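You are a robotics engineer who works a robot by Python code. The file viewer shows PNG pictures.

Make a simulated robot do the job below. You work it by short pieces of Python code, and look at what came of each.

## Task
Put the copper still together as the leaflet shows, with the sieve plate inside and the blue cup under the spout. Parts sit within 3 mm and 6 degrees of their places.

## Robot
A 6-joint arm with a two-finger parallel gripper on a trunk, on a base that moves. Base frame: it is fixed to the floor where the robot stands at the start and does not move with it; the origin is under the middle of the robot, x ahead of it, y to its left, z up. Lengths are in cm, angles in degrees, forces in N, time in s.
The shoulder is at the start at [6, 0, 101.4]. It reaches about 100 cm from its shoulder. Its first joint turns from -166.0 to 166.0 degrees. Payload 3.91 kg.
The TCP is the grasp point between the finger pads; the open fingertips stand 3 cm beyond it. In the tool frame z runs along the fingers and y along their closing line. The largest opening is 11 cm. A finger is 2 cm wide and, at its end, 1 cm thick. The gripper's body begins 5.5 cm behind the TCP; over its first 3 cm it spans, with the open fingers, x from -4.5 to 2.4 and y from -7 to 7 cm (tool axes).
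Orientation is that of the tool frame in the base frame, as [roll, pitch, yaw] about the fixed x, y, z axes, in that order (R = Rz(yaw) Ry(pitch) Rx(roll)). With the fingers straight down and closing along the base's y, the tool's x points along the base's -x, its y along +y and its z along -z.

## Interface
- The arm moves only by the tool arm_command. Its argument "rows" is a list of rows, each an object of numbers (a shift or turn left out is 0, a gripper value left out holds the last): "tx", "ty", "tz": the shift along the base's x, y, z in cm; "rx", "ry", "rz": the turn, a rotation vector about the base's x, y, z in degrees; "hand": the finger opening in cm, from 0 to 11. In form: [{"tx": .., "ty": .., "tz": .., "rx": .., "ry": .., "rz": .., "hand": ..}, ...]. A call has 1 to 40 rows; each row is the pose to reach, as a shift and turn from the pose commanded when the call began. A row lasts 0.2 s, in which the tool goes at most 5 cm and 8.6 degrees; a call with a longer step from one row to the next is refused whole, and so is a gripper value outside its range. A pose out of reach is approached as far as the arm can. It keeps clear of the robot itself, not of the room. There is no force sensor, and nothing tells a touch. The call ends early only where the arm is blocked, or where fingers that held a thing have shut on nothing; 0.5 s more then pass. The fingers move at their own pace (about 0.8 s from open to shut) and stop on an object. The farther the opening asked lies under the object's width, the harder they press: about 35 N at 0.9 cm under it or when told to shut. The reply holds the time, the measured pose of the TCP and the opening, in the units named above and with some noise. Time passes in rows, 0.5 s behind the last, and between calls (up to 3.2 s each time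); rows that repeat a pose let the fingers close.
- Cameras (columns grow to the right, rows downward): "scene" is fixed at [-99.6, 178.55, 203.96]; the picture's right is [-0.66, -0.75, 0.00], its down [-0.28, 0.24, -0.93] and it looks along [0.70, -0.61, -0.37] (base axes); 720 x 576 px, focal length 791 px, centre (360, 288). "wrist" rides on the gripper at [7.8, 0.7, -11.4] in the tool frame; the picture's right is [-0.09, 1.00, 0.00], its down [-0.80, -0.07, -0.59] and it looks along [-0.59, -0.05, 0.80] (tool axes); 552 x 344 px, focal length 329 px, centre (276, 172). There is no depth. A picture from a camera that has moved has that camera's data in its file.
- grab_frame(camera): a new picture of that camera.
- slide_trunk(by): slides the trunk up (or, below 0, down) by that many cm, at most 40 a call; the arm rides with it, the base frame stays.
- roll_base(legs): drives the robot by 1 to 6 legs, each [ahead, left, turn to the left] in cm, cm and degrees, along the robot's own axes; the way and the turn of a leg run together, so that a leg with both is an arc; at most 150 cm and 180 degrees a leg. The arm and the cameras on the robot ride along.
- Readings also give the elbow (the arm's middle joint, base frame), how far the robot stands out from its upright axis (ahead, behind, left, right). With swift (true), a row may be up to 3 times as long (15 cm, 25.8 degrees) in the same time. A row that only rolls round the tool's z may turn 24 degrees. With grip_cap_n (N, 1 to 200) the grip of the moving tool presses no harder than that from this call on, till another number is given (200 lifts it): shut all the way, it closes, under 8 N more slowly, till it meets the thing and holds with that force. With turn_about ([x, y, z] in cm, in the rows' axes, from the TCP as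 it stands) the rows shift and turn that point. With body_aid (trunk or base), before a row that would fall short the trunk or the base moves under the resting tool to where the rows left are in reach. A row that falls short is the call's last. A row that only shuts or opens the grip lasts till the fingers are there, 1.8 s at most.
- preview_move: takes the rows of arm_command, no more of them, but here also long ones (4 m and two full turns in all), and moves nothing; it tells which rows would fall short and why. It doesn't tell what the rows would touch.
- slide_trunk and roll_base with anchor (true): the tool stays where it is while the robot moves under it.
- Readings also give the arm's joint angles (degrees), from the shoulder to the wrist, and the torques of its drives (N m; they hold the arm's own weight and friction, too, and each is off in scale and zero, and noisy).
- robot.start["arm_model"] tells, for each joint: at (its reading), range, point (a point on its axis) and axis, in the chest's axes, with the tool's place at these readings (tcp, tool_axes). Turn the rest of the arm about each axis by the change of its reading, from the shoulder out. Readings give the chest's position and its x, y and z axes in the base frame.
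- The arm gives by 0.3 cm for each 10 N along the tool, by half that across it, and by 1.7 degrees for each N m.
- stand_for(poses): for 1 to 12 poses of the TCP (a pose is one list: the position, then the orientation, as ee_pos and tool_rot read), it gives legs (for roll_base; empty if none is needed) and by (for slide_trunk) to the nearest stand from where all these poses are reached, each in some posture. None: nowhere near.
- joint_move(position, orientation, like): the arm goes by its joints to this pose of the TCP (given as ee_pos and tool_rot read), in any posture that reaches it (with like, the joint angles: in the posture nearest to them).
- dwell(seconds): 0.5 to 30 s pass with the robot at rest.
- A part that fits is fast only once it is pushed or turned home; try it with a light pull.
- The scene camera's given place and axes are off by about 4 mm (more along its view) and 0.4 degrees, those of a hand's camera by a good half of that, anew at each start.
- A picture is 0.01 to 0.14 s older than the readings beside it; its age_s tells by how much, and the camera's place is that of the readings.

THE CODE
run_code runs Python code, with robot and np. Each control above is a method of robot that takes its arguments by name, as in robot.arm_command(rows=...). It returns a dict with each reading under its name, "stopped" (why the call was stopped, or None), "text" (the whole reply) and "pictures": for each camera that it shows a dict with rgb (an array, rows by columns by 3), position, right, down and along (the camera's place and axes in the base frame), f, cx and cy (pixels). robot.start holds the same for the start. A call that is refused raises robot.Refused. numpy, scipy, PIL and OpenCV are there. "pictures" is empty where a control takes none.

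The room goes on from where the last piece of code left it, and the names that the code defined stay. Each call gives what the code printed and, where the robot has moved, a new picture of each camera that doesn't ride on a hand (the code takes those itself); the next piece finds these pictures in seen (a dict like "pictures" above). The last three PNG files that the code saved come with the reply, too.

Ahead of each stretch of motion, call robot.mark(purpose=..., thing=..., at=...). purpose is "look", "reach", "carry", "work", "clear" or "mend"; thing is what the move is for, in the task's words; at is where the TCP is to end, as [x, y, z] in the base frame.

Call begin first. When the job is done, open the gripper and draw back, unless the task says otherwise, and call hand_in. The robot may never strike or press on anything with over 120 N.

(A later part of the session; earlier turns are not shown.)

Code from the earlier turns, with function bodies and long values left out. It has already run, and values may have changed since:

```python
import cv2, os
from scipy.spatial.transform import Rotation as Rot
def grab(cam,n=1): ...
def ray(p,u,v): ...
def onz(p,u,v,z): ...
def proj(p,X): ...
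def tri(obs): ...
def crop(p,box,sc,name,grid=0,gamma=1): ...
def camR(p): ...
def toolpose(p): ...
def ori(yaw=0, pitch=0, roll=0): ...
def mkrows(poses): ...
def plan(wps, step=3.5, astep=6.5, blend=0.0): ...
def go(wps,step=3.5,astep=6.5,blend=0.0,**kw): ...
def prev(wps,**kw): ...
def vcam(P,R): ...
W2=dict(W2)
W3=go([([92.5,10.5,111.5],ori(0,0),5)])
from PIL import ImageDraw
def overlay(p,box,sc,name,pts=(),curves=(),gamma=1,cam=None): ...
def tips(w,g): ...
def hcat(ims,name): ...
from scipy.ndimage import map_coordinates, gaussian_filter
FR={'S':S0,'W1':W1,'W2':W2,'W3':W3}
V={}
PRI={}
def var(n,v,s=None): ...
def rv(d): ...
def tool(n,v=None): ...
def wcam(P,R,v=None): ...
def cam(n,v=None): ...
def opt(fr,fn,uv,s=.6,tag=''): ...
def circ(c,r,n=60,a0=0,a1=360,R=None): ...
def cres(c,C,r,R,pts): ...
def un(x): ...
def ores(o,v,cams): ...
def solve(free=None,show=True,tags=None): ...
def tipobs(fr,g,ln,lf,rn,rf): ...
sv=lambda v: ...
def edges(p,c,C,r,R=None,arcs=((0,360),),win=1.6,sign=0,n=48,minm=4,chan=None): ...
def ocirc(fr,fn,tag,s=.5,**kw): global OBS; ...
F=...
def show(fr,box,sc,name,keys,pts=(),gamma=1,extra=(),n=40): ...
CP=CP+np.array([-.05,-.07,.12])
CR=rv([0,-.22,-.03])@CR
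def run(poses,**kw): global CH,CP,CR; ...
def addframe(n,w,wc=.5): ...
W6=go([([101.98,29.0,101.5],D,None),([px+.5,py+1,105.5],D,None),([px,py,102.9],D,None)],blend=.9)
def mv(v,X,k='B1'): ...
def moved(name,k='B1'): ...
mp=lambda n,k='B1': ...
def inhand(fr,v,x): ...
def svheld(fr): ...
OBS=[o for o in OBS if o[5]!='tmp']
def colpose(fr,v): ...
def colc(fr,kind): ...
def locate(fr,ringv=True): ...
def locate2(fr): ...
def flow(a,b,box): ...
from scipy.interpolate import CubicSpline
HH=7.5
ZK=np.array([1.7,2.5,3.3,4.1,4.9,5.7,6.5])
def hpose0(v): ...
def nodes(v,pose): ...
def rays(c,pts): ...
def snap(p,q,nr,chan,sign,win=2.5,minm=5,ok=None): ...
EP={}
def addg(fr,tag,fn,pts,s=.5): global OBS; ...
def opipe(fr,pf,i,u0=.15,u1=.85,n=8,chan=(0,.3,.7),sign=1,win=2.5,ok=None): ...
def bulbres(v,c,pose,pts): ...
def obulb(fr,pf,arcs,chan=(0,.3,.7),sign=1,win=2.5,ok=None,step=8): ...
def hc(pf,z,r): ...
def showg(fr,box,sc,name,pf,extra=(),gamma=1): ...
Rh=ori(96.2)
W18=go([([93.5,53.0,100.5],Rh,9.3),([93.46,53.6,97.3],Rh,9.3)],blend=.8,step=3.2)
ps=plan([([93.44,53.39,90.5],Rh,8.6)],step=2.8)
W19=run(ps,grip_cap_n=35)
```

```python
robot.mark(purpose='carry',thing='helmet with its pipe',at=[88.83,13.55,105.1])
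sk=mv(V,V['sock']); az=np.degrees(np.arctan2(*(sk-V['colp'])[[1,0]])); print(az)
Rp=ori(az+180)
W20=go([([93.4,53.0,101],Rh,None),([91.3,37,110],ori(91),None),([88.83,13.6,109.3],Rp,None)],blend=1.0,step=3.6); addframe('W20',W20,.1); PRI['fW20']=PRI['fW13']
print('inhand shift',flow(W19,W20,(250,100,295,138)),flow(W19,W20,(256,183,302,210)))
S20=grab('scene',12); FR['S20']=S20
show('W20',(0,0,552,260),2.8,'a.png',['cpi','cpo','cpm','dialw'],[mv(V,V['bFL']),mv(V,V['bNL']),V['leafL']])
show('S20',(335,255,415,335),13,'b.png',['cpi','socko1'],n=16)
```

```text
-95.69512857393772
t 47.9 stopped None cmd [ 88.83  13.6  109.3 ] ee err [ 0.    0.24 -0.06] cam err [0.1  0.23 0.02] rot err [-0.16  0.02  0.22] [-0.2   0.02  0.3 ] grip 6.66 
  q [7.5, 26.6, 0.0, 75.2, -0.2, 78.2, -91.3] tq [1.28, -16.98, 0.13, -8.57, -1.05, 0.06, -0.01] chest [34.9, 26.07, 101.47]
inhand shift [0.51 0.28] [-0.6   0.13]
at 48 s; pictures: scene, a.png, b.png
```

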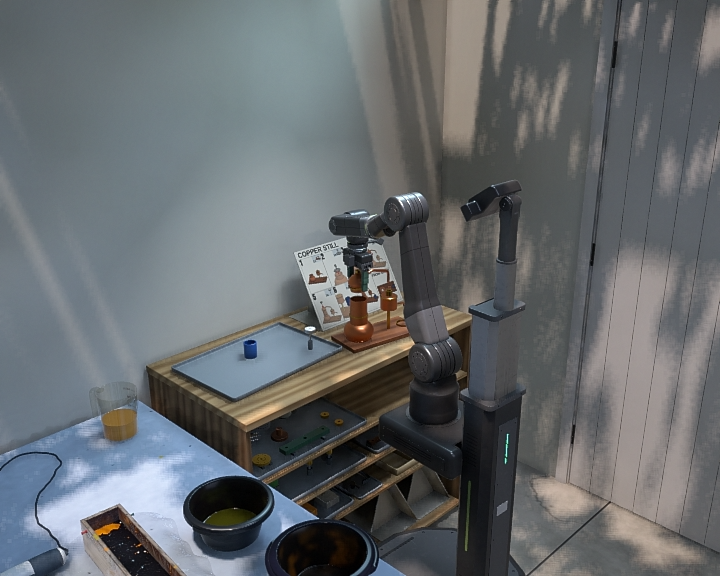

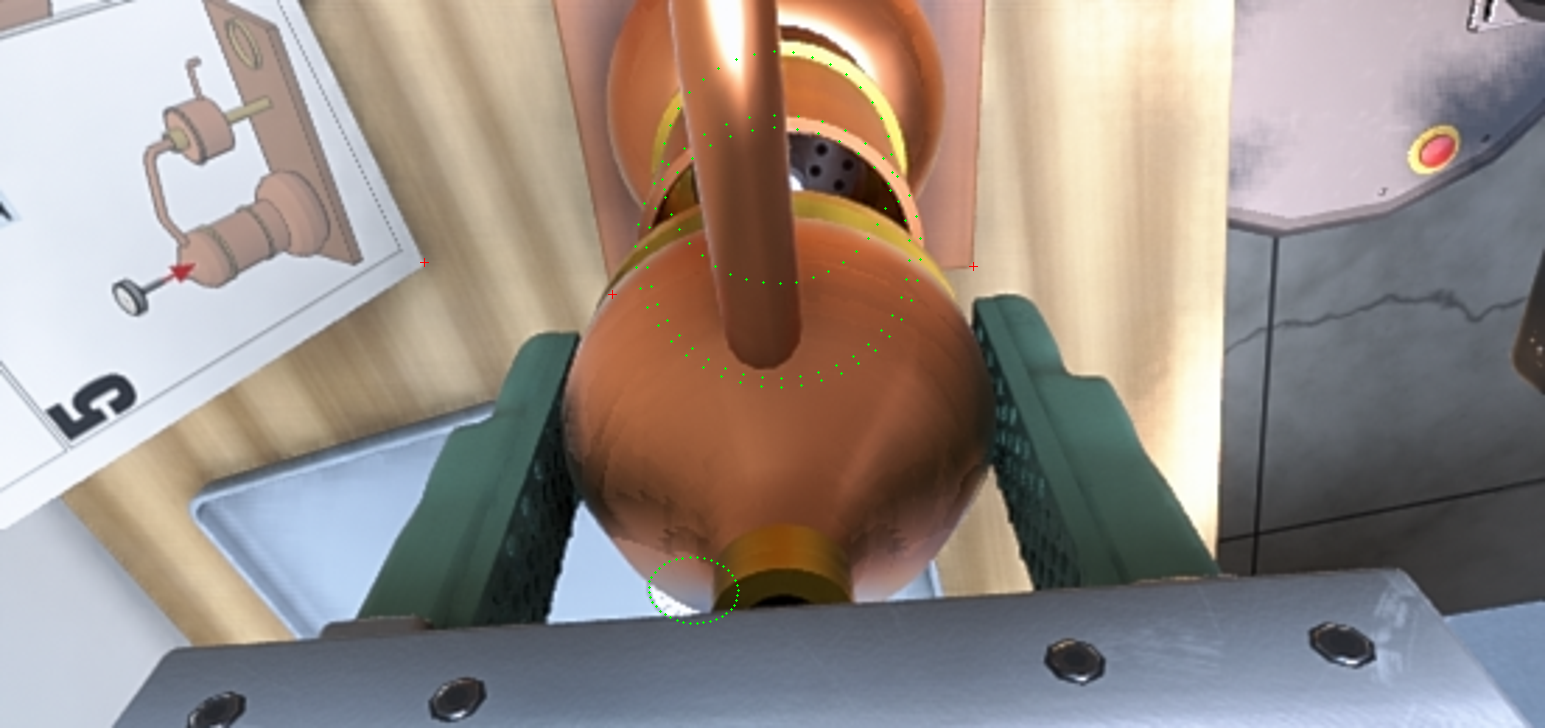

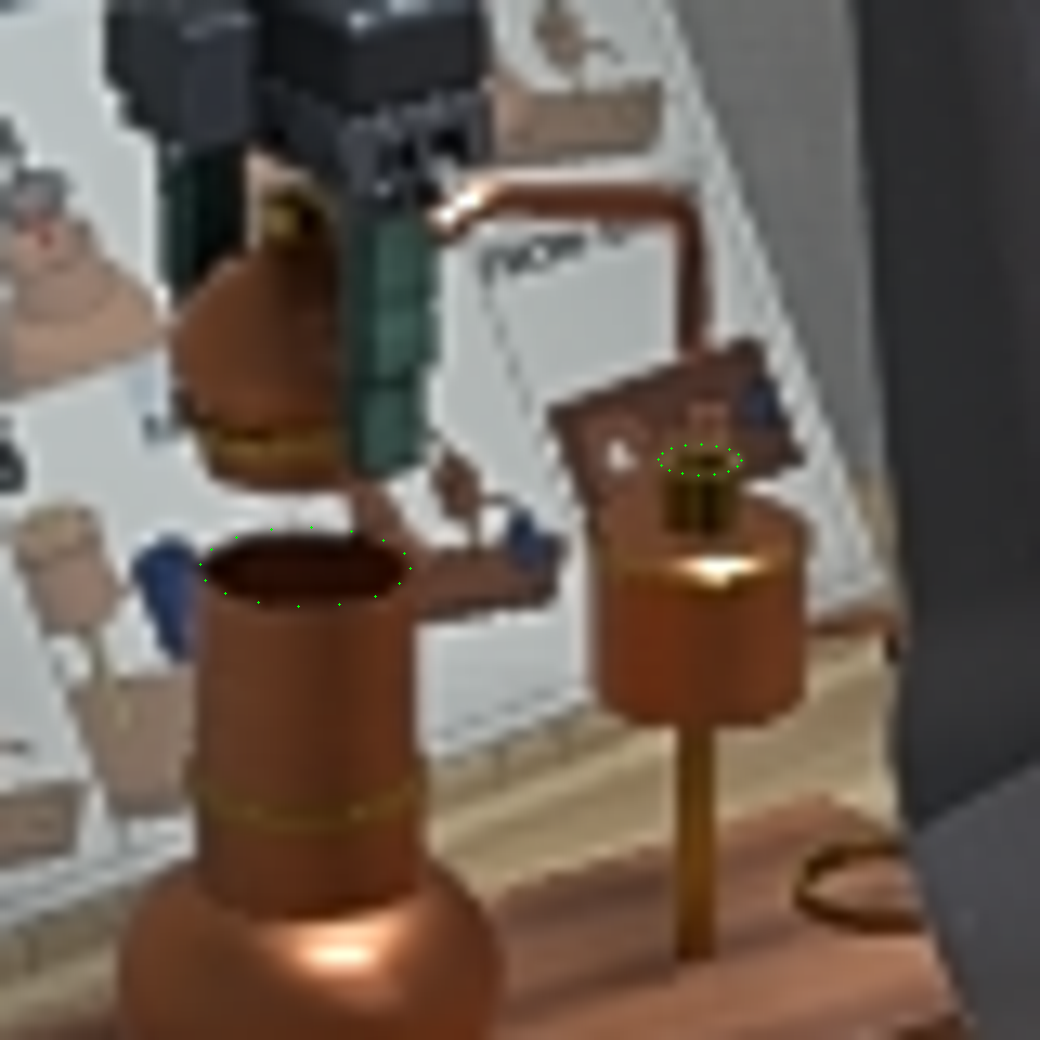

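```python
var('hh',[0,0,4.16,0,0,0],[.5,.5,.3,1,1,3]); RH=np.diag([1.,-1,-1])
def hheld(fr):
    def f(v):
        P,R=tool(fr,v); h=v['hh']; return P+R@h[:3],R@rv(h[3:])@RH
    return f
h19,h20=hheld('W19'),hheld('W20')
OBS.append(('g','W19',lambda v,c:np.r_[(h19(v)[0][2]-hpose0(v)[0][2])/.03,(h19(v)[1][:2,2]-hpose0(v)[1][:2,2])*57.3/.15],None,1,'ontray'))
opt('W20','leafL',(423.5/2.8,262.5/2.8),.8); opt('W20',mp('bNL'),(973/2.8,266.5/2.8),.7,'bNL')
var('hc2',[1.3],[.1])
for it in range(3):
    opipe('W19',h19,0,.5,.88,win=4)
    opipe('W20',h20,0,.72,.9,win=3,sign=0,chan=(.3,.5,.2),n=4)
    ocirc('W19',hc(h19,HH,lambda v:v['helmr'][1]),'ho',sign=1,chan=[.5,.5,0],arcs=[(215,335)],win=4)
    ocirc('W20',hc(h20,HH,lambda v:v['helmr'][1]),'ho',sign=1,chan=[.5,.5,0],arcs=[(205,325)],win=4)
    ocirc('W19',hc(h19,lambda v:v['hc2'][0],lambda v:v['hcol'][1]),'hcol',sign=1,chan=[0,0,1],arcs=[(222,252),(285,330)],win=3)
    ocirc('W18',hc(hpose0,lambda v:v['hc2'][0],lambda v:v['hcol'][1]),'hcol',sign=1,chan=[0,0,1],arcs=[(228,252),(285,320)],win=3)
    ocirc('W10',hc(hpose0,lambda v:v['hc2'][0],lambda v:v['hcol'][1]),'hcol',sign=1,chan=[0,0,1],arcs=[(190,265)],win=3)
    ocirc('W20',F['cpi'],'cpi',sign=1,arcs=[(200,258),(305,330)],chan=[.6,.4,0],win=2.5)
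    ocirc('W20',F['cpm'],'cpm',sign=1,arcs=[(190,258),(315,340)],chan=[0,1,-1],win=2.5)
    solve(free=['hh','fW19','fW20','hc2','hcol'],show=it==2,tags=['W19','W20'])
def hreport(fr):
    O,R=hheld(fr)(V); N=nodes(V,(O,R)); sk=mv(V,V['sock'])
    print('tool-cmd',tool(fr)[0]-CP,'rot',Rot.from_matrix(tool(fr)[1]@CR.T).as_rotvec(degrees=True),'\n spigot',O,'off',O-V['colp'],'axis',R[:,2]*57.3,'end',N[4],'off',N[4]-sk)
hreport('W20')
showg('W19',(100,0,460,240),3.5,'a.png',h19); showg('W20',(100,0,460,240),3.5,'b.png',h20,[circ(V['colp'],V['colr'][0])]); showg('S20',(335,255,415,335),13,'c.png',h20)
```

```text
hcol [1.7  3.23] +- [0.2  0.02]
fW19 [-0.    0.    0.   -0.01 -0.01  0.  ] +- [0.05 0.05 0.04 0.07 0.07 0.07]
fW20 [ 0.03 -0.06  0.   -0.04  0.05  0.02] +- [0.02 0.02 0.05 0.07 0.07 0.07]
hh [-0.07  0.04  4.15  0.03 -0.   -0.18] +- [0.02 0.01 0.03 0.12 0.15 0.1 ]
hc2 [1.36] +- [0.07]
rms [('W19', 'ontray', 0.23), ('W20', 'leafL', 0.78), ('W20', 'bNL', 0.56), ('W19', 'pipe0', 0.45), ('W20', 'pipe0', 0.92), ('W19', 'ho', 0.12), ('W20', 'ho', 0.76), ('W19', 'hcol', 0.81), ('W20', 'cpi', 0.36), ('W20', 'cpm', 0.61)]
tool-cmd [ 0.07  0.15 -0.01] rot [-0.2   0.06  0.25] 
 spigot [ 88.87  13.81 105.14] off [0.04 0.22 2.84] axis [ 0.03  0.2  57.3 ] end [ 87.68   0.88 105.51] off [0.15 0.31 3.25]
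at 48 s; pictures: a.png, b.png, c.png
```

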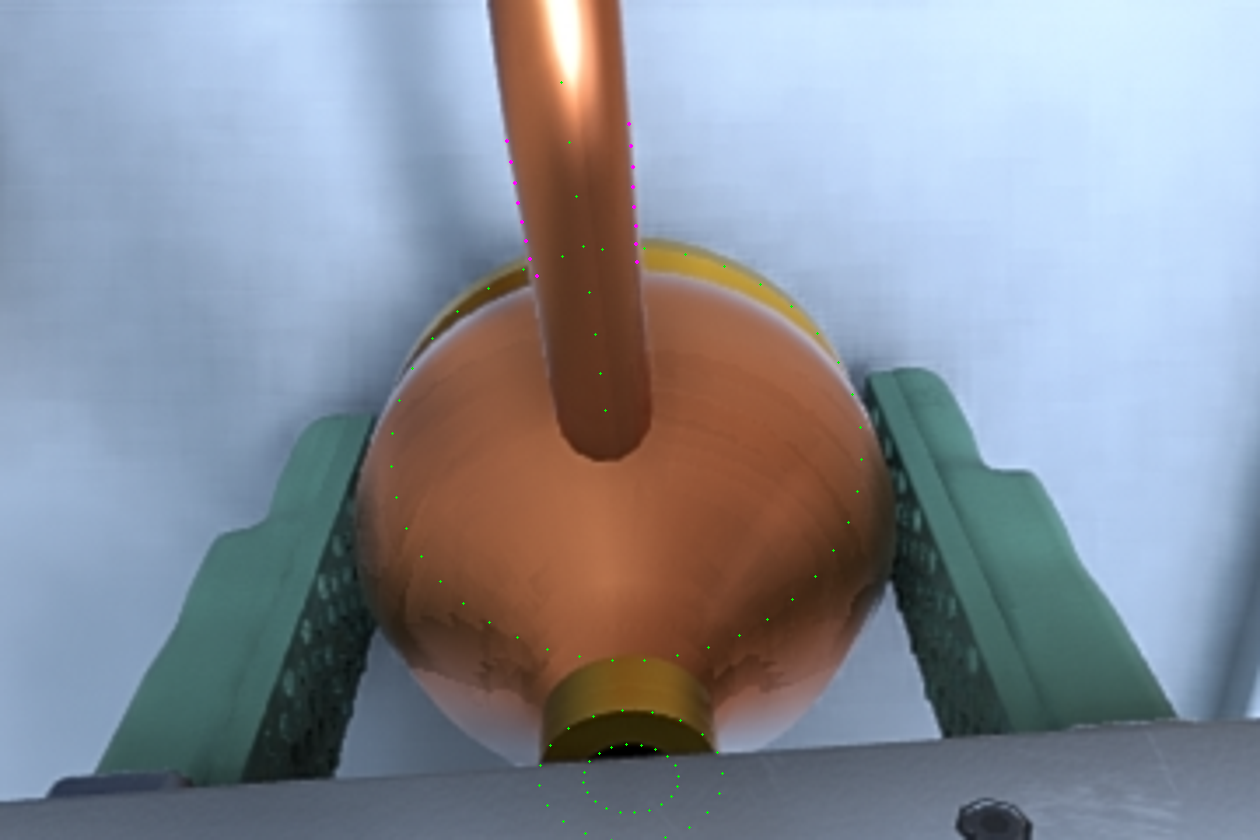

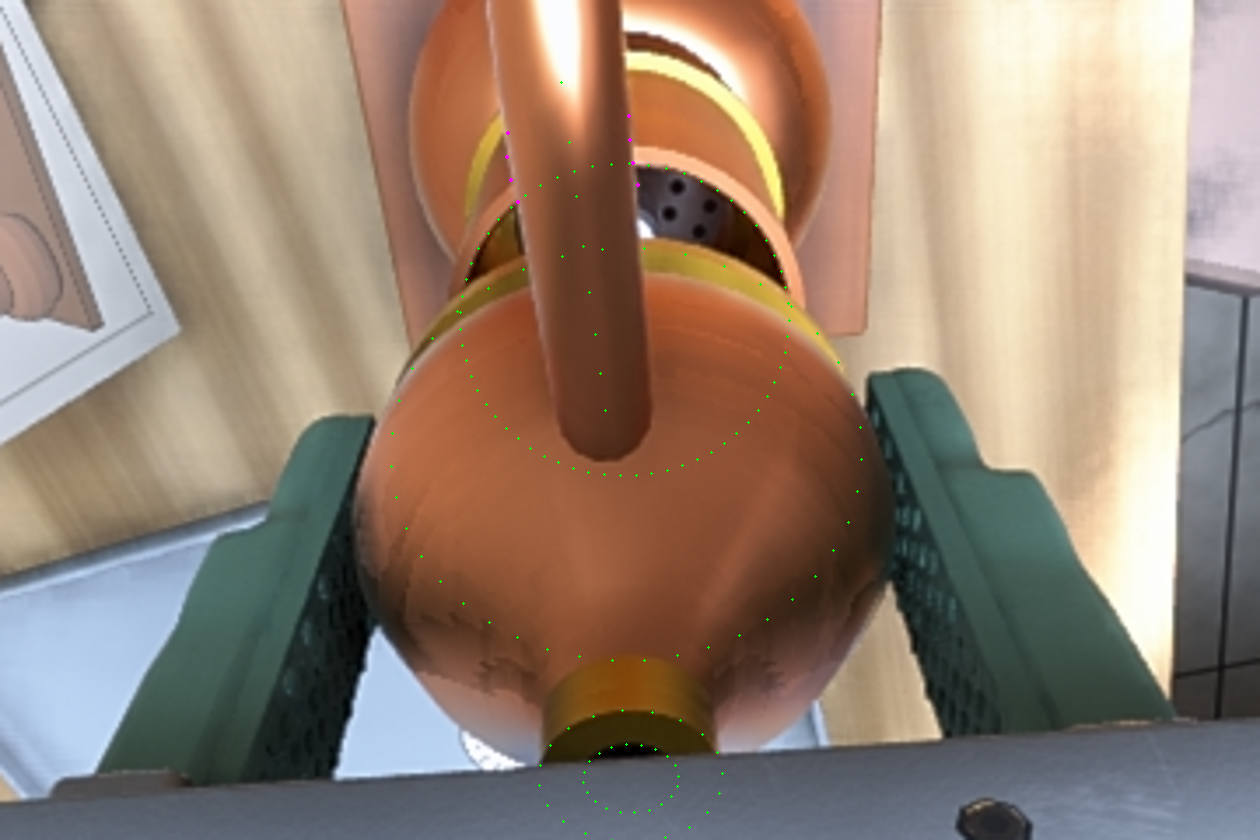

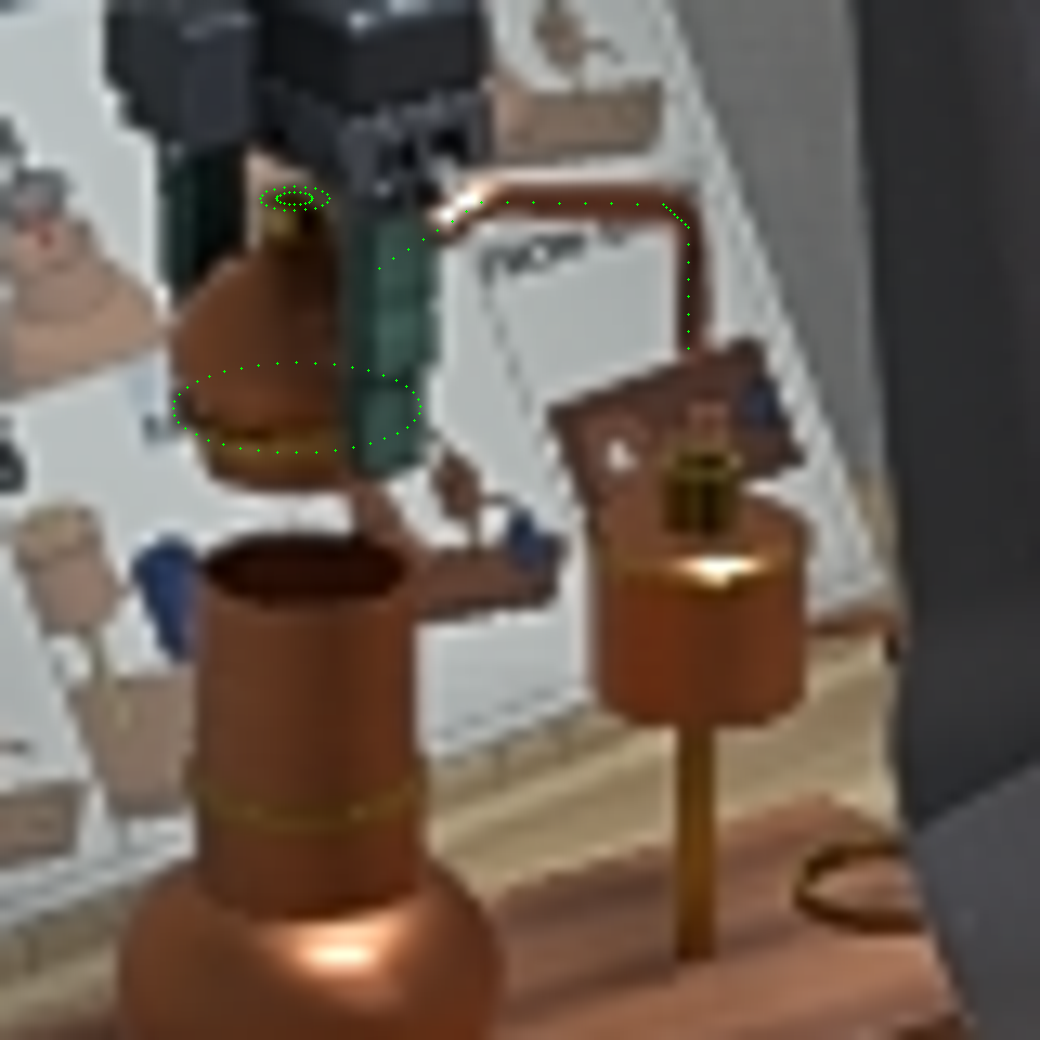

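```python
import time
print(len(OBS),sum(len(v) for v in V.values()))
class Tr(dict):
    def __init__(s,*a): super().__init__(*a); s.used=set()
    def __getitem__(s,k): s.used.add(k); return super().__getitem__(k)
class Cams(dict):
    def __init__(s,v): s.v=v
    def __missing__(s,n): s[n]=cam(n,s.v); return s[n]
def solve(free=None,show=True,tags=None,iters=4):
    keys=[k for k in V if free is None or k in free]; sz=np.cumsum([0]+[len(V[k]) for k in keys]); ix=dict(zip(keys,sz))
    act=[]
    for o in OBS:
        t=Tr(V); ores(o,t,Cams(t)); u=t.used&set(keys)
        if u: act.append((o,u))
    for it in range(iters):
        cs=Cams(V); r0=[ores(o,V,cs)/o[4] for o,u in act]; ro=np.cumsum([0]+[len(r) for r in r0]); J=np.zeros((ro[-1],sz[-1]))
        for k in keys:
            for j in range(len(V[k])):
                v=dict(V); v[k]=V[k].copy(); v[k][j]+=1e-3; cs=Cams(v)
                for i,(o,u) in enumerate(act):
                    if k in u: J[ro[i]:ro[i+1],ix[k]+j]=(ores(o,v,cs)/o[4]-r0[i])/1e-3
        r=np.concatenate(r0); w=1/np.sqrt(1+(r/1.2)**2); H=J.T@(J*w[:,None]); g=J.T@(w*r)
        for k in keys:
            if k in PRI:
                m,s=PRI[k]; a=np.arange(ix[k],ix[k]+len(m)); H[a,a]+=1/s**2; g[a]+=(V[k]-m)/s**2
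        H+=np.eye(len(H))*1e-2; dx=-np.linalg.solve(H,g)
        for k in keys: V[k]=V[k]+dx[ix[k]:ix[k]+len(V[k])]
        if np.abs(dx).max()<2e-3: break
    if show:
        sd=np.sqrt(np.diag(np.linalg.inv(H)))
        for k in keys:
            if show is True or k in show: print(k,V[k],'+-',sd[ix[k]:ix[k]+len(V[k])])
        cs=Cams(V); print('rms',[(o[1],o[5],round(float(np.sqrt(np.mean(ores(o,V,cs)**2))),2)) for o in OBS if tags is not None and o[1] in tags])
t=time.time()
OBS=[o for o in OBS if not(o[1]=='W10' and o[5]=='cupo')]
solve(show=['mount','scene','B1','sock','pot','colp','hh','pipe','fW17','fW18','fW19','fW20','ring','ringr','cup','cupr','dial','helm','colr','potr'],tags=['W20']); print(time.time()-t)
hreport('W20')
```

```text
157 241
mount [ 0.17 -0.07  0.03  0.05  0.23  0.2 ] +- [0.03 0.02 0.05 0.05 0.07 0.06]
scene [ 0.18 -0.15  0.01 -0.1  -0.45 -0.16] +- [0.41 0.38 0.42 0.09 0.1  0.09]
dial [95.13 29.85 93.87] +- [0.03 0.02 0.07]
sock [ 94.23  -0.52 102.26] +- [0.05 0.04 0.07]
pot [93.31 12.48 96.3 ] +- [0.05 0.03 0.09]
potr [2.79 3.11] +- [0.01 0.01]
ring [94.68 -7.29 88.39] +- [0.09 0.09 0.16]
ringr [2.4  2.73] +- [0.03 0.03]
B1 [88.81 13.53 -9.85] +- [0.04 0.02 0.08]
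colr [2.77 2.99] +- [0.01 0.01]
helm [93.38 53.6  93.81] +- [0.03 0.04 0.07]
cup [103.7   48.53  91.58] +- [0.03 0.03 0.06]
cupr [1.87 2.17] +- [0.01 0.02]
colp [ 88.77  13.6  102.31] +- [0.03 0.02 0.07]
fW17 [ 0.04 -0.02  0.01 -0.   -0.02 -0.03] +- [0.03 0.04 0.04 0.07 0.07 0.06]
pipe [ 2.7   4.9   5.94  6.11 12.1   4.7  12.98  3.79 13.    0.39  0.48] +- [0.01 0.11 0.16 0.06 0.49 0.14 0.06 0.5  0.05 0.15 0.  ]
fW18 [ 0.05 -0.01 -0.01  0.   -0.02 -0.01] +- [0.03 0.03 0.03 0.07 0.06 0.06]
fW19 [-0.    0.    0.   -0.   -0.01 -0.  ] +- [0.05 0.05 0.04 0.07 0.07 0.07]
fW20 [-0.02 -0.02 -0.   -0.03  0.04  0.01] +- [0.03 0.03 0.05 0.07 0.06 0.07]
hh [-0.06  0.04  4.17  0.03 -0.04 -0.12] +- [0.04 0.02 0.06 0.12 0.25 0.12]
rms [('W20', 'leafL', 0.37), ('W20', 'bNL', 0.23), ('W20', 'pipe0', 0.71), ('W20', 'ho', 0.77), ('W20', 'cpi', 0.28), ('W20', 'cpm', 0.49)]
0.83064866065979
tool-cmd [ 0.03  0.19 -0.02] rot [-0.18  0.06  0.24] 
 spigot [ 88.82  13.83 105.11] off [0.05 0.23 2.8 ] axis [ 0.02  0.15 57.3 ] end [ 87.61   0.89 105.53] off [0.12 0.32 3.27]
at 48 s; pictures: none, as the robot has not moved
```

```python
Rp2=rv([.12,0,-.25])@Rp
W21=run([(np.array([88.78,13.37,z]),Rp2,None) for z in(108.6,107.6,106.95)]); addframe('W21',W21,.1); PRI['fW21']=PRI['fW13']
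S21=grab('scene',12); FR['S21']=S21
def track(a,b,fn,half=7):
    ua=proj(cam(a),fn(V)); ub=proj(cam(b),fn(V))
    A=cv2.cvtColor(FR[a]['rgb'],cv2.COLOR_RGB2GRAY).astype(np.float32); Bm=cv2.cvtColor(FR[b]['rgb'],cv2.COLOR_RGB2GRAY).astype(np.float32)
    x0,y0=(np.round(ua)-half).astype(int); M=np.array([[1,0,x0+ub[0]-ua[0]],[0,1,y0+ub[1]-ua[1]]],np.float32)
    cc,M=cv2.findTransformECC(A[y0:y0+2*half,x0:x0+2*half],Bm,M,cv2.MOTION_TRANSLATION,(3,100,1e-6),None,1)
    uv=ua+M[:,2]-[x0,y0]; print('track',round(cc,3),uv,uv-ub); return uv
def hloc(fr):
    for n,fn in(('leafL',lambda v:v['leafL']),('bNL',mp('bNL'))):
        try: opt(fr,fn,track('W20',fr,fn),.6,n)
        except Exception as e: print(n,'lost')
    for it in range(2):
        ocirc(fr,F['cpm'],'cpm',sign=1,arcs=[(205,258),(315,335)],chan=[0,1,-1],win=2.5)
        if fr=='W21': ocirc(fr,F['cpo'],'cpo',sign=-1,arcs=[(225,258)],chan=[.4,.6,0],win=2,n=80)
        solve(free=['f'+fr],show=it==1,tags=[fr])
hloc('W21'); hreport('W21')
showg('W21',(100,0,460,240),3.5,'b.png',hheld('W21'),[circ(V['colp'],V['colr'][1]),circ(*F['cpm'](V))]); showg('S21',(335,255,415,335),13,'c.png',hheld('W21'))
```

```text
t 48.8 stopped None cmd [ 88.78  13.37 106.95] ee err [-0.21  0.27 -0.05] cam err [-0.07  0.34 -0.07] rot err [-0.23  0.02 -0.01] [-0.41  0.13  0.05] grip 6.66 
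  q [7.8, 27.8, 0.0, 77.6, -0.1, 74.6, -91.1] tq [1.06, -17.07, -0.01, -7.88, -1.02, -0.02, 0.02] chest [34.9, 26.06, 101.47]
track 0.988 [144.73 106.57] [0.62 0.86]
bNL lost
fW21 [ 0.07 -0.03  0.01 -0.06  0.02 -0.01] +- [0.02 0.02 0.04 0.06 0.06 0.07]
rms [('W21', 'leafL', 0.38), ('W21', 'cpm', 0.37), ('W21', 'cpo', 0.28)]
tool-cmd [-0.05  0.25 -0.05] rot [-0.35  0.09  0.01] 
 spigot [ 88.69  13.66 102.74] off [-0.08  0.06  0.43] axis [ 0.05  0.19 57.3 ] end [ 87.37   0.73 103.17] off [-0.11  0.16  0.91]
at 49 s; pictures: scene, b.png, c.png
```

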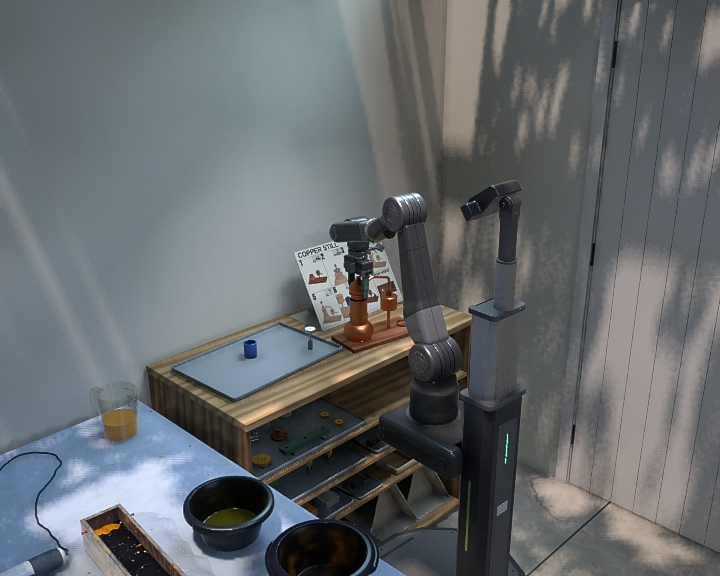

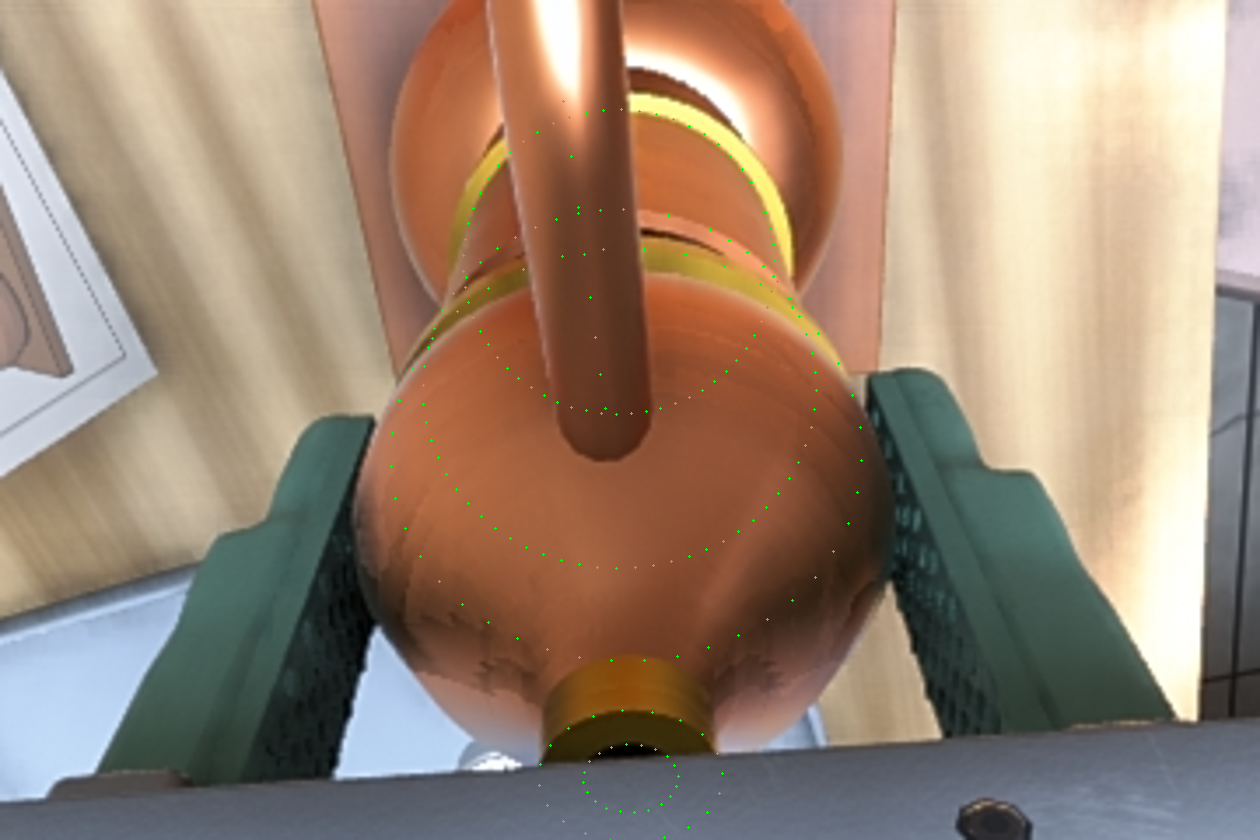

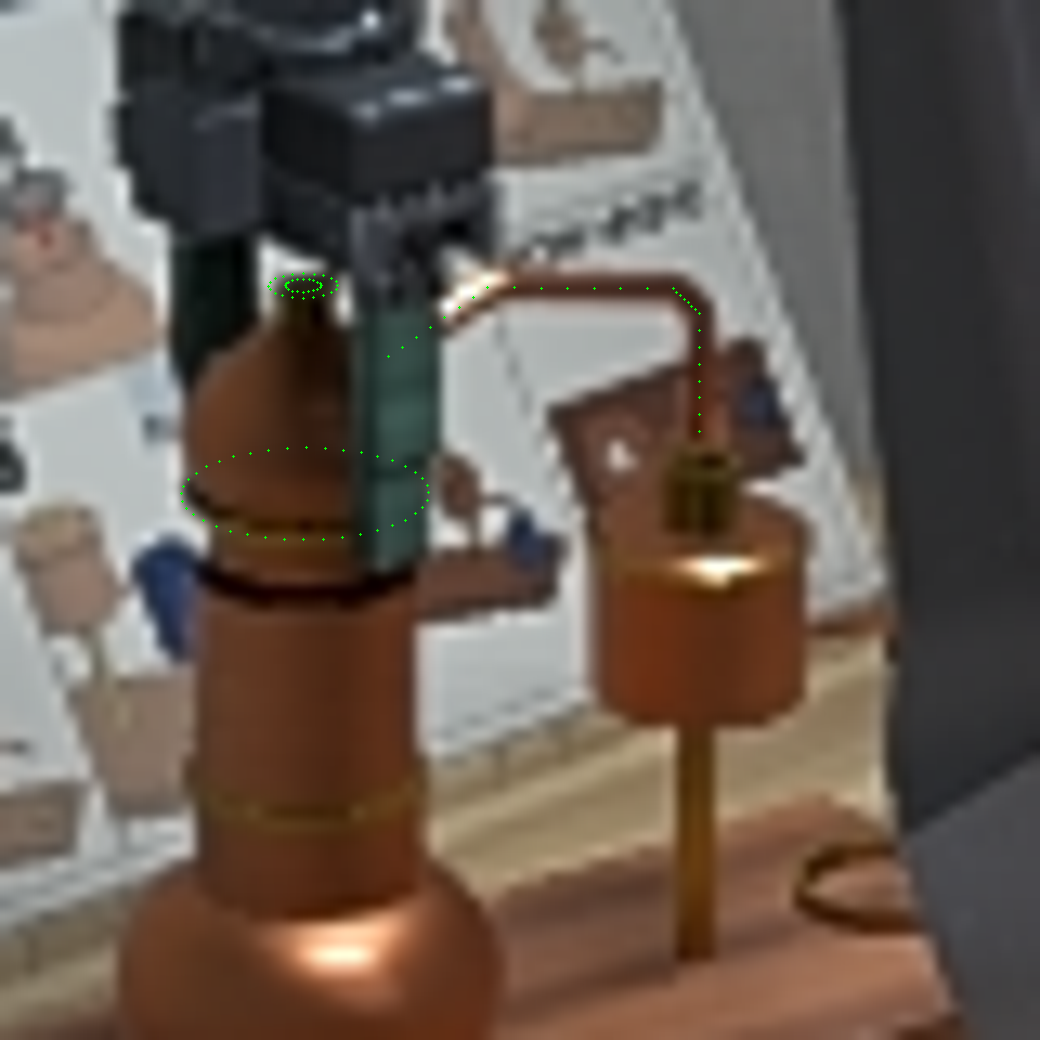

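```python
Rp3=rv([.12,0,0.05])@Rp2
W22=run([(np.array([88.86,13.28,z]),Rp3,None) for z in(106.75,106.3,105.75,105.25,104.85)]); addframe('W22',W22,0); PRI['fW22']=PRI['fW13']
S22=grab('scene',12); FR['S22']=S22
hloc('W22'); hreport('W22')
print('inhand shift',flow(W21,W22,(250,100,295,138)),flow(W21,W22,(256,183,302,210)))
showg('W22',(100,0,460,240),3.5,'b.png',hheld('W22'),[circ(*F['cpm'](V))]); showg('S22',(335,255,415,335),13,'c.png',hheld('W22'))
```

```text
t 50.1 stopped None cmd [ 88.86  13.28 104.85] ee err [-0.21  0.03  0.09] cam err [0.03 0.19 0.14] rot err [-0.27  0.15 -0.07] [-0.53  0.13 -0.  ] grip 6.66 
  q [8.0, 29.0, 0.0, 79.1, -0.1, 71.9, -91.3] tq [1.62, -15.98, 0.14, -7.76, -1.15, 0.16, 0.0] chest [34.89, 26.09, 101.47]
track 0.979 [140.14 116.21] [0.38 0.1 ]
track 0.497 [354.02 116.58] [-1.18 -0.06]
fW22 [ 0.01  0.12  0.02 -0.    0.01 -0.01] +- [0.02 0.02 0.05 0.07 0.07 0.07]
rms [('W22', 'leafL', 1.0), ('W22', 'bNL', 1.15), ('W22', 'cpm', 0.36)]
tool-cmd [-0.08  0.23  0.13] rot [-0.4   0.15 -0.05] 
 spigot [ 88.74  13.56 100.82] off [-0.03 -0.04 -1.5 ] axis [ 0.11  0.12 57.3 ] end [ 87.42   0.62 101.23] off [-0.07  0.05 -1.03]
inhand shift [ 0.01 -0.02] [-0.23 -0.08]
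at 50 s; pictures: scene, b.png, c.png
```

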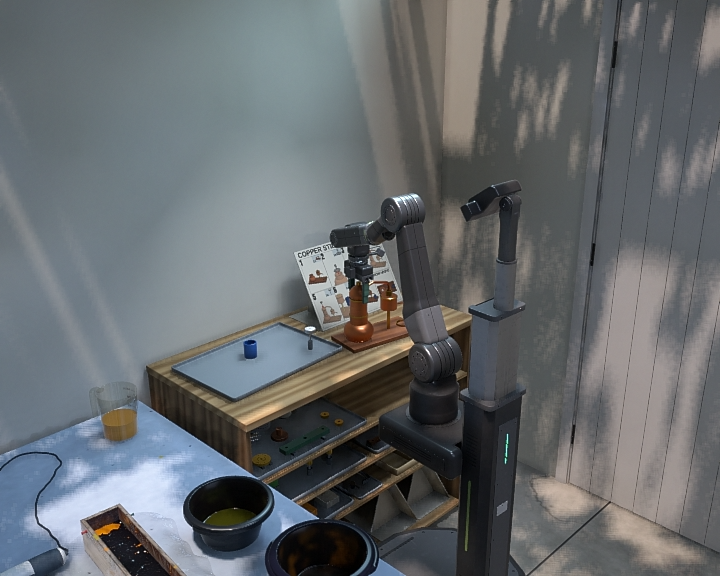

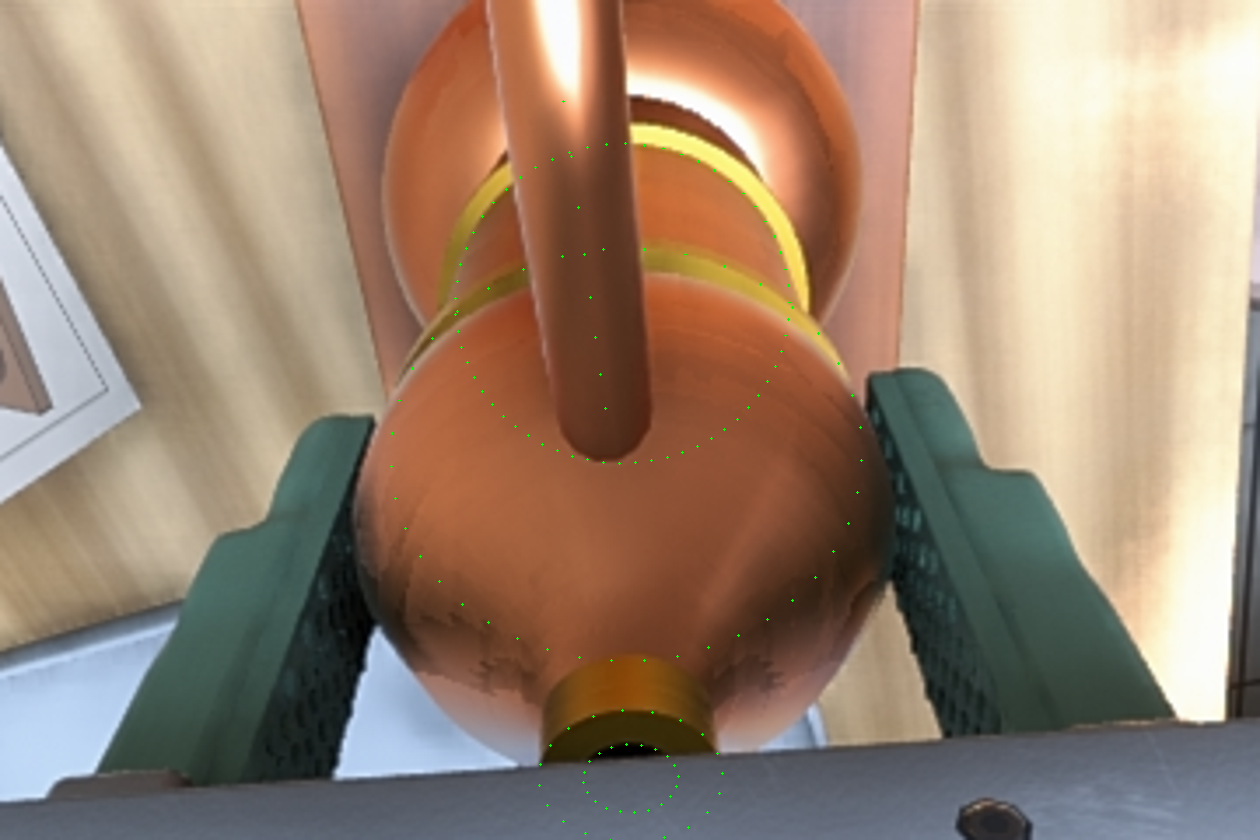

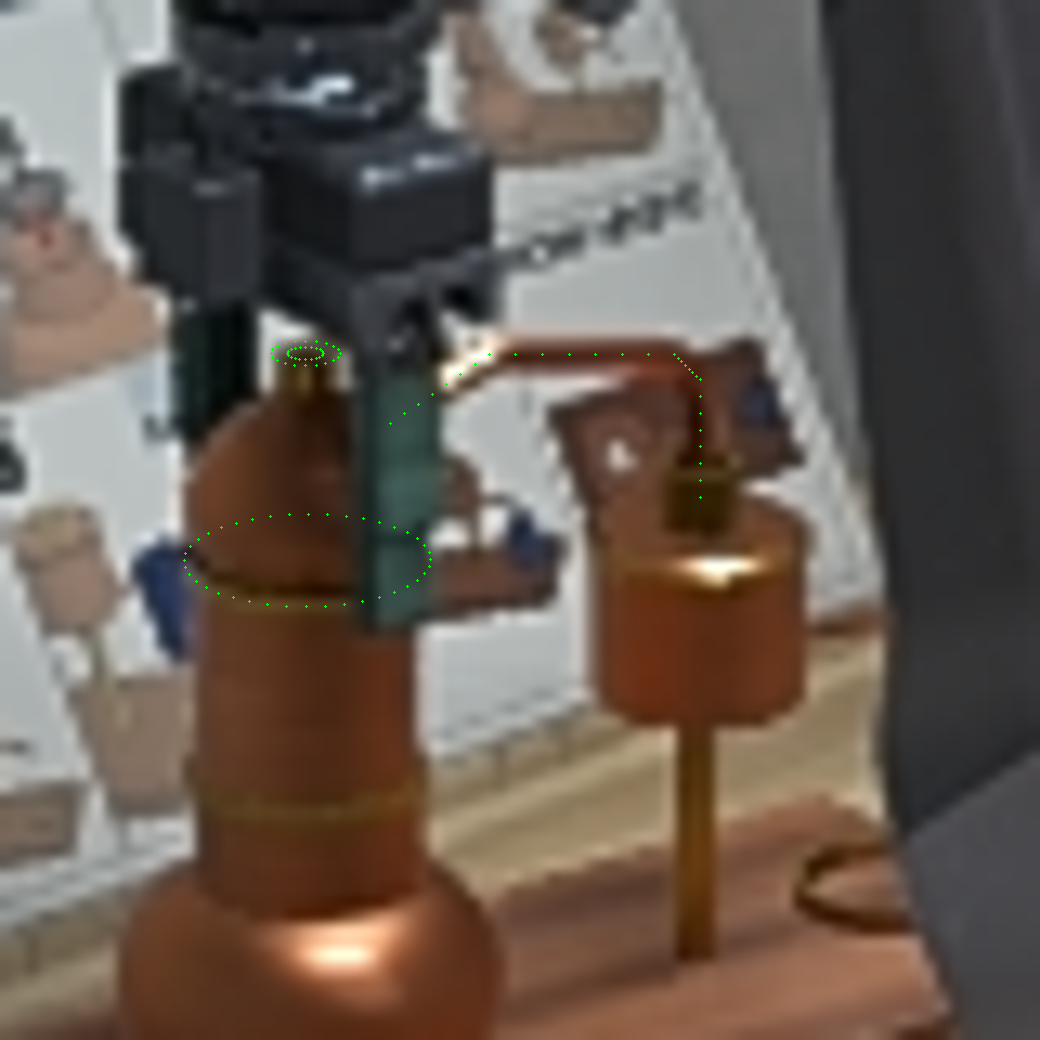

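```python
OBS=[o for o in OBS if not(o[1]=='W22' and o[5]=='bNL')]
robot.mark(purpose='work',thing='helmet with its pipe',at=[88.86,13.28,104.5])
Wp=run([(np.array([88.86,13.28,104.5]),Rp3,None)])
print('leaf',flow(W22,Wp,(100,85,145,130)),'inhand',flow(W22,Wp,(250,100,295,138)),flow(W22,Wp,(256,183,302,210)),'col',flow(W22,Wp,(285,25,335,62)))
```

```text
t 50.4 stopped None cmd [ 88.86  13.28 104.5 ] ee err [-0.2   0.03  0.43] cam err [-0.1   0.25  0.54] rot err [-0.29  0.26 -0.02] [-0.22  0.2   0.1 ] grip 6.66 
  q [7.9, 29.2, 0.0, 79.0, -0.1, 72.1, -91.2] tq [1.16, -12.23, -0.14, -4.7, -0.31, -0.09, 0.01] chest [34.85, 26.07, 101.49]
leaf [-0.78  0.12] inhand [0.02 0.02] [ 0.07 -0.02] col [-0.44 -0.05]
at 50 s; pictures: scene
```

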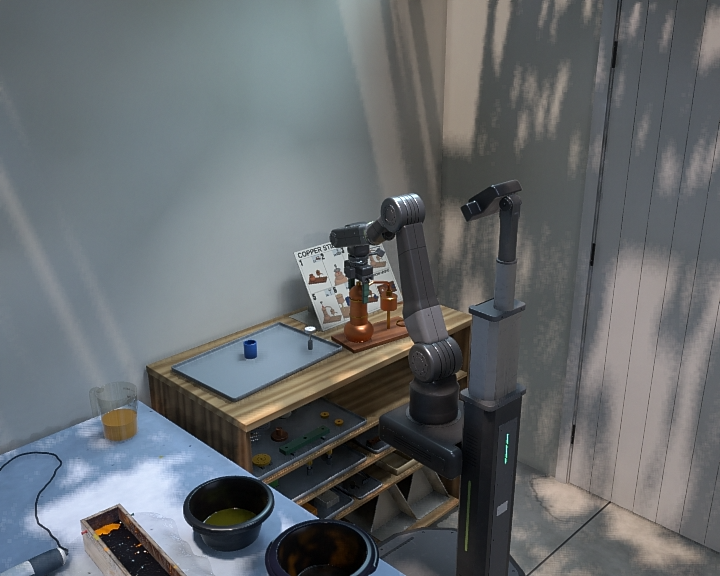

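```python
robot.mark(purpose='clear',thing='helmet with its pipe',at=[88.86,13.3,113.2])
W23=run([(CP.copy(),Rp3,8.8)]+plan([([88.86,13.3,113.2],Rp3,8.8)],step=3.2)); addframe('W23',W23,.1); PRI['fW23']=PRI['fW13']
S23=grab('scene',12); FR['S23']=S23
var('hq',[88.76,13.57,108.32,-95.8,0,0],[.3,.3,.07,2,.3,.3])
def hpose1(v):
    h=v['hq']; R=rv([0,0,h[3]])@rv([h[4],h[5],0]); return h[:3]-R[:,2]*HH,R
F['hi1']=lambda v:(v['hq'][:3],v['helmr'][0]); F['ho1']=lambda v:(v['hq'][:3],v['helmr'][1])
for n,fn in(('leafL',lambda v:v['leafL']),('bNL',mp('bNL'))): opt('W23',fn,track('W20','W23',fn,5),.7,n)
for it in range(2):
    ocirc('W23',F['hi1'],'hi',sign=1,win=3.5); ocirc('W23',F['ho1'],'ho',sign=-1,chan=[0,1,-1],win=3.5)
    solve(free=['hq','fW23'],show=it==1,tags=['W23'])
showg('W23',(100,0,460,240),3.5,'a.png',hpose1,[circ(*F['dialw'](V))])
crop(S23,(335,255,415,345),11,'b.png')
hcat([crop(W2,(160,77,182,99),20,'t.png',gamma=2.5).rotate(180),crop(W3,(63,182,87,204),20,'t.png',gamma=2.5).rotate(180),crop(W6,(0,235,22,257),20,'t.png',gamma=2.5).rotate(180),crop(W20,(35,95,57,117),20,'t.png',gamma=2)],'c.png')
```

```text
t 52.3 stopped None cmd [ 88.86  13.3  113.2 ] ee err [-0.05  0.03  0.19] cam err [-0.06  0.12  0.24] rot err [ 0.19 -0.06 -0.12] [ 0.17  0.06 -0.  ] grip 8.79 
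  q [8.1, 25.2, 0.0, 70.6, 0.3, 84.3, -91.5] tq [0.41, -16.59, -0.17, -8.77, -0.95, 0.11, 0.05] chest [34.89, 26.06, 101.47]
track 0.989 [162.66  83.08] [-0.54  0.59]
track 0.959 [341.48  82.92] [-0.29  1.06]
fW23 [-0.02 -0.02 -0.02 -0.02  0.02  0.01] +- [0.04 0.04 0.05 0.06 0.06 0.07]
hq [ 88.85  13.45 108.33 -95.8    0.     0.  ] +- [0.04 0.05 0.06 1.96 0.3  0.3 ]
rms [('W23', 'leafL', 0.27), ('W23', 'bNL', 0.48), ('W23', 'hi', 0.24), ('W23', 'ho', 0.21)]
at 52 s; pictures: scene, a.png, b.png, c.png
```

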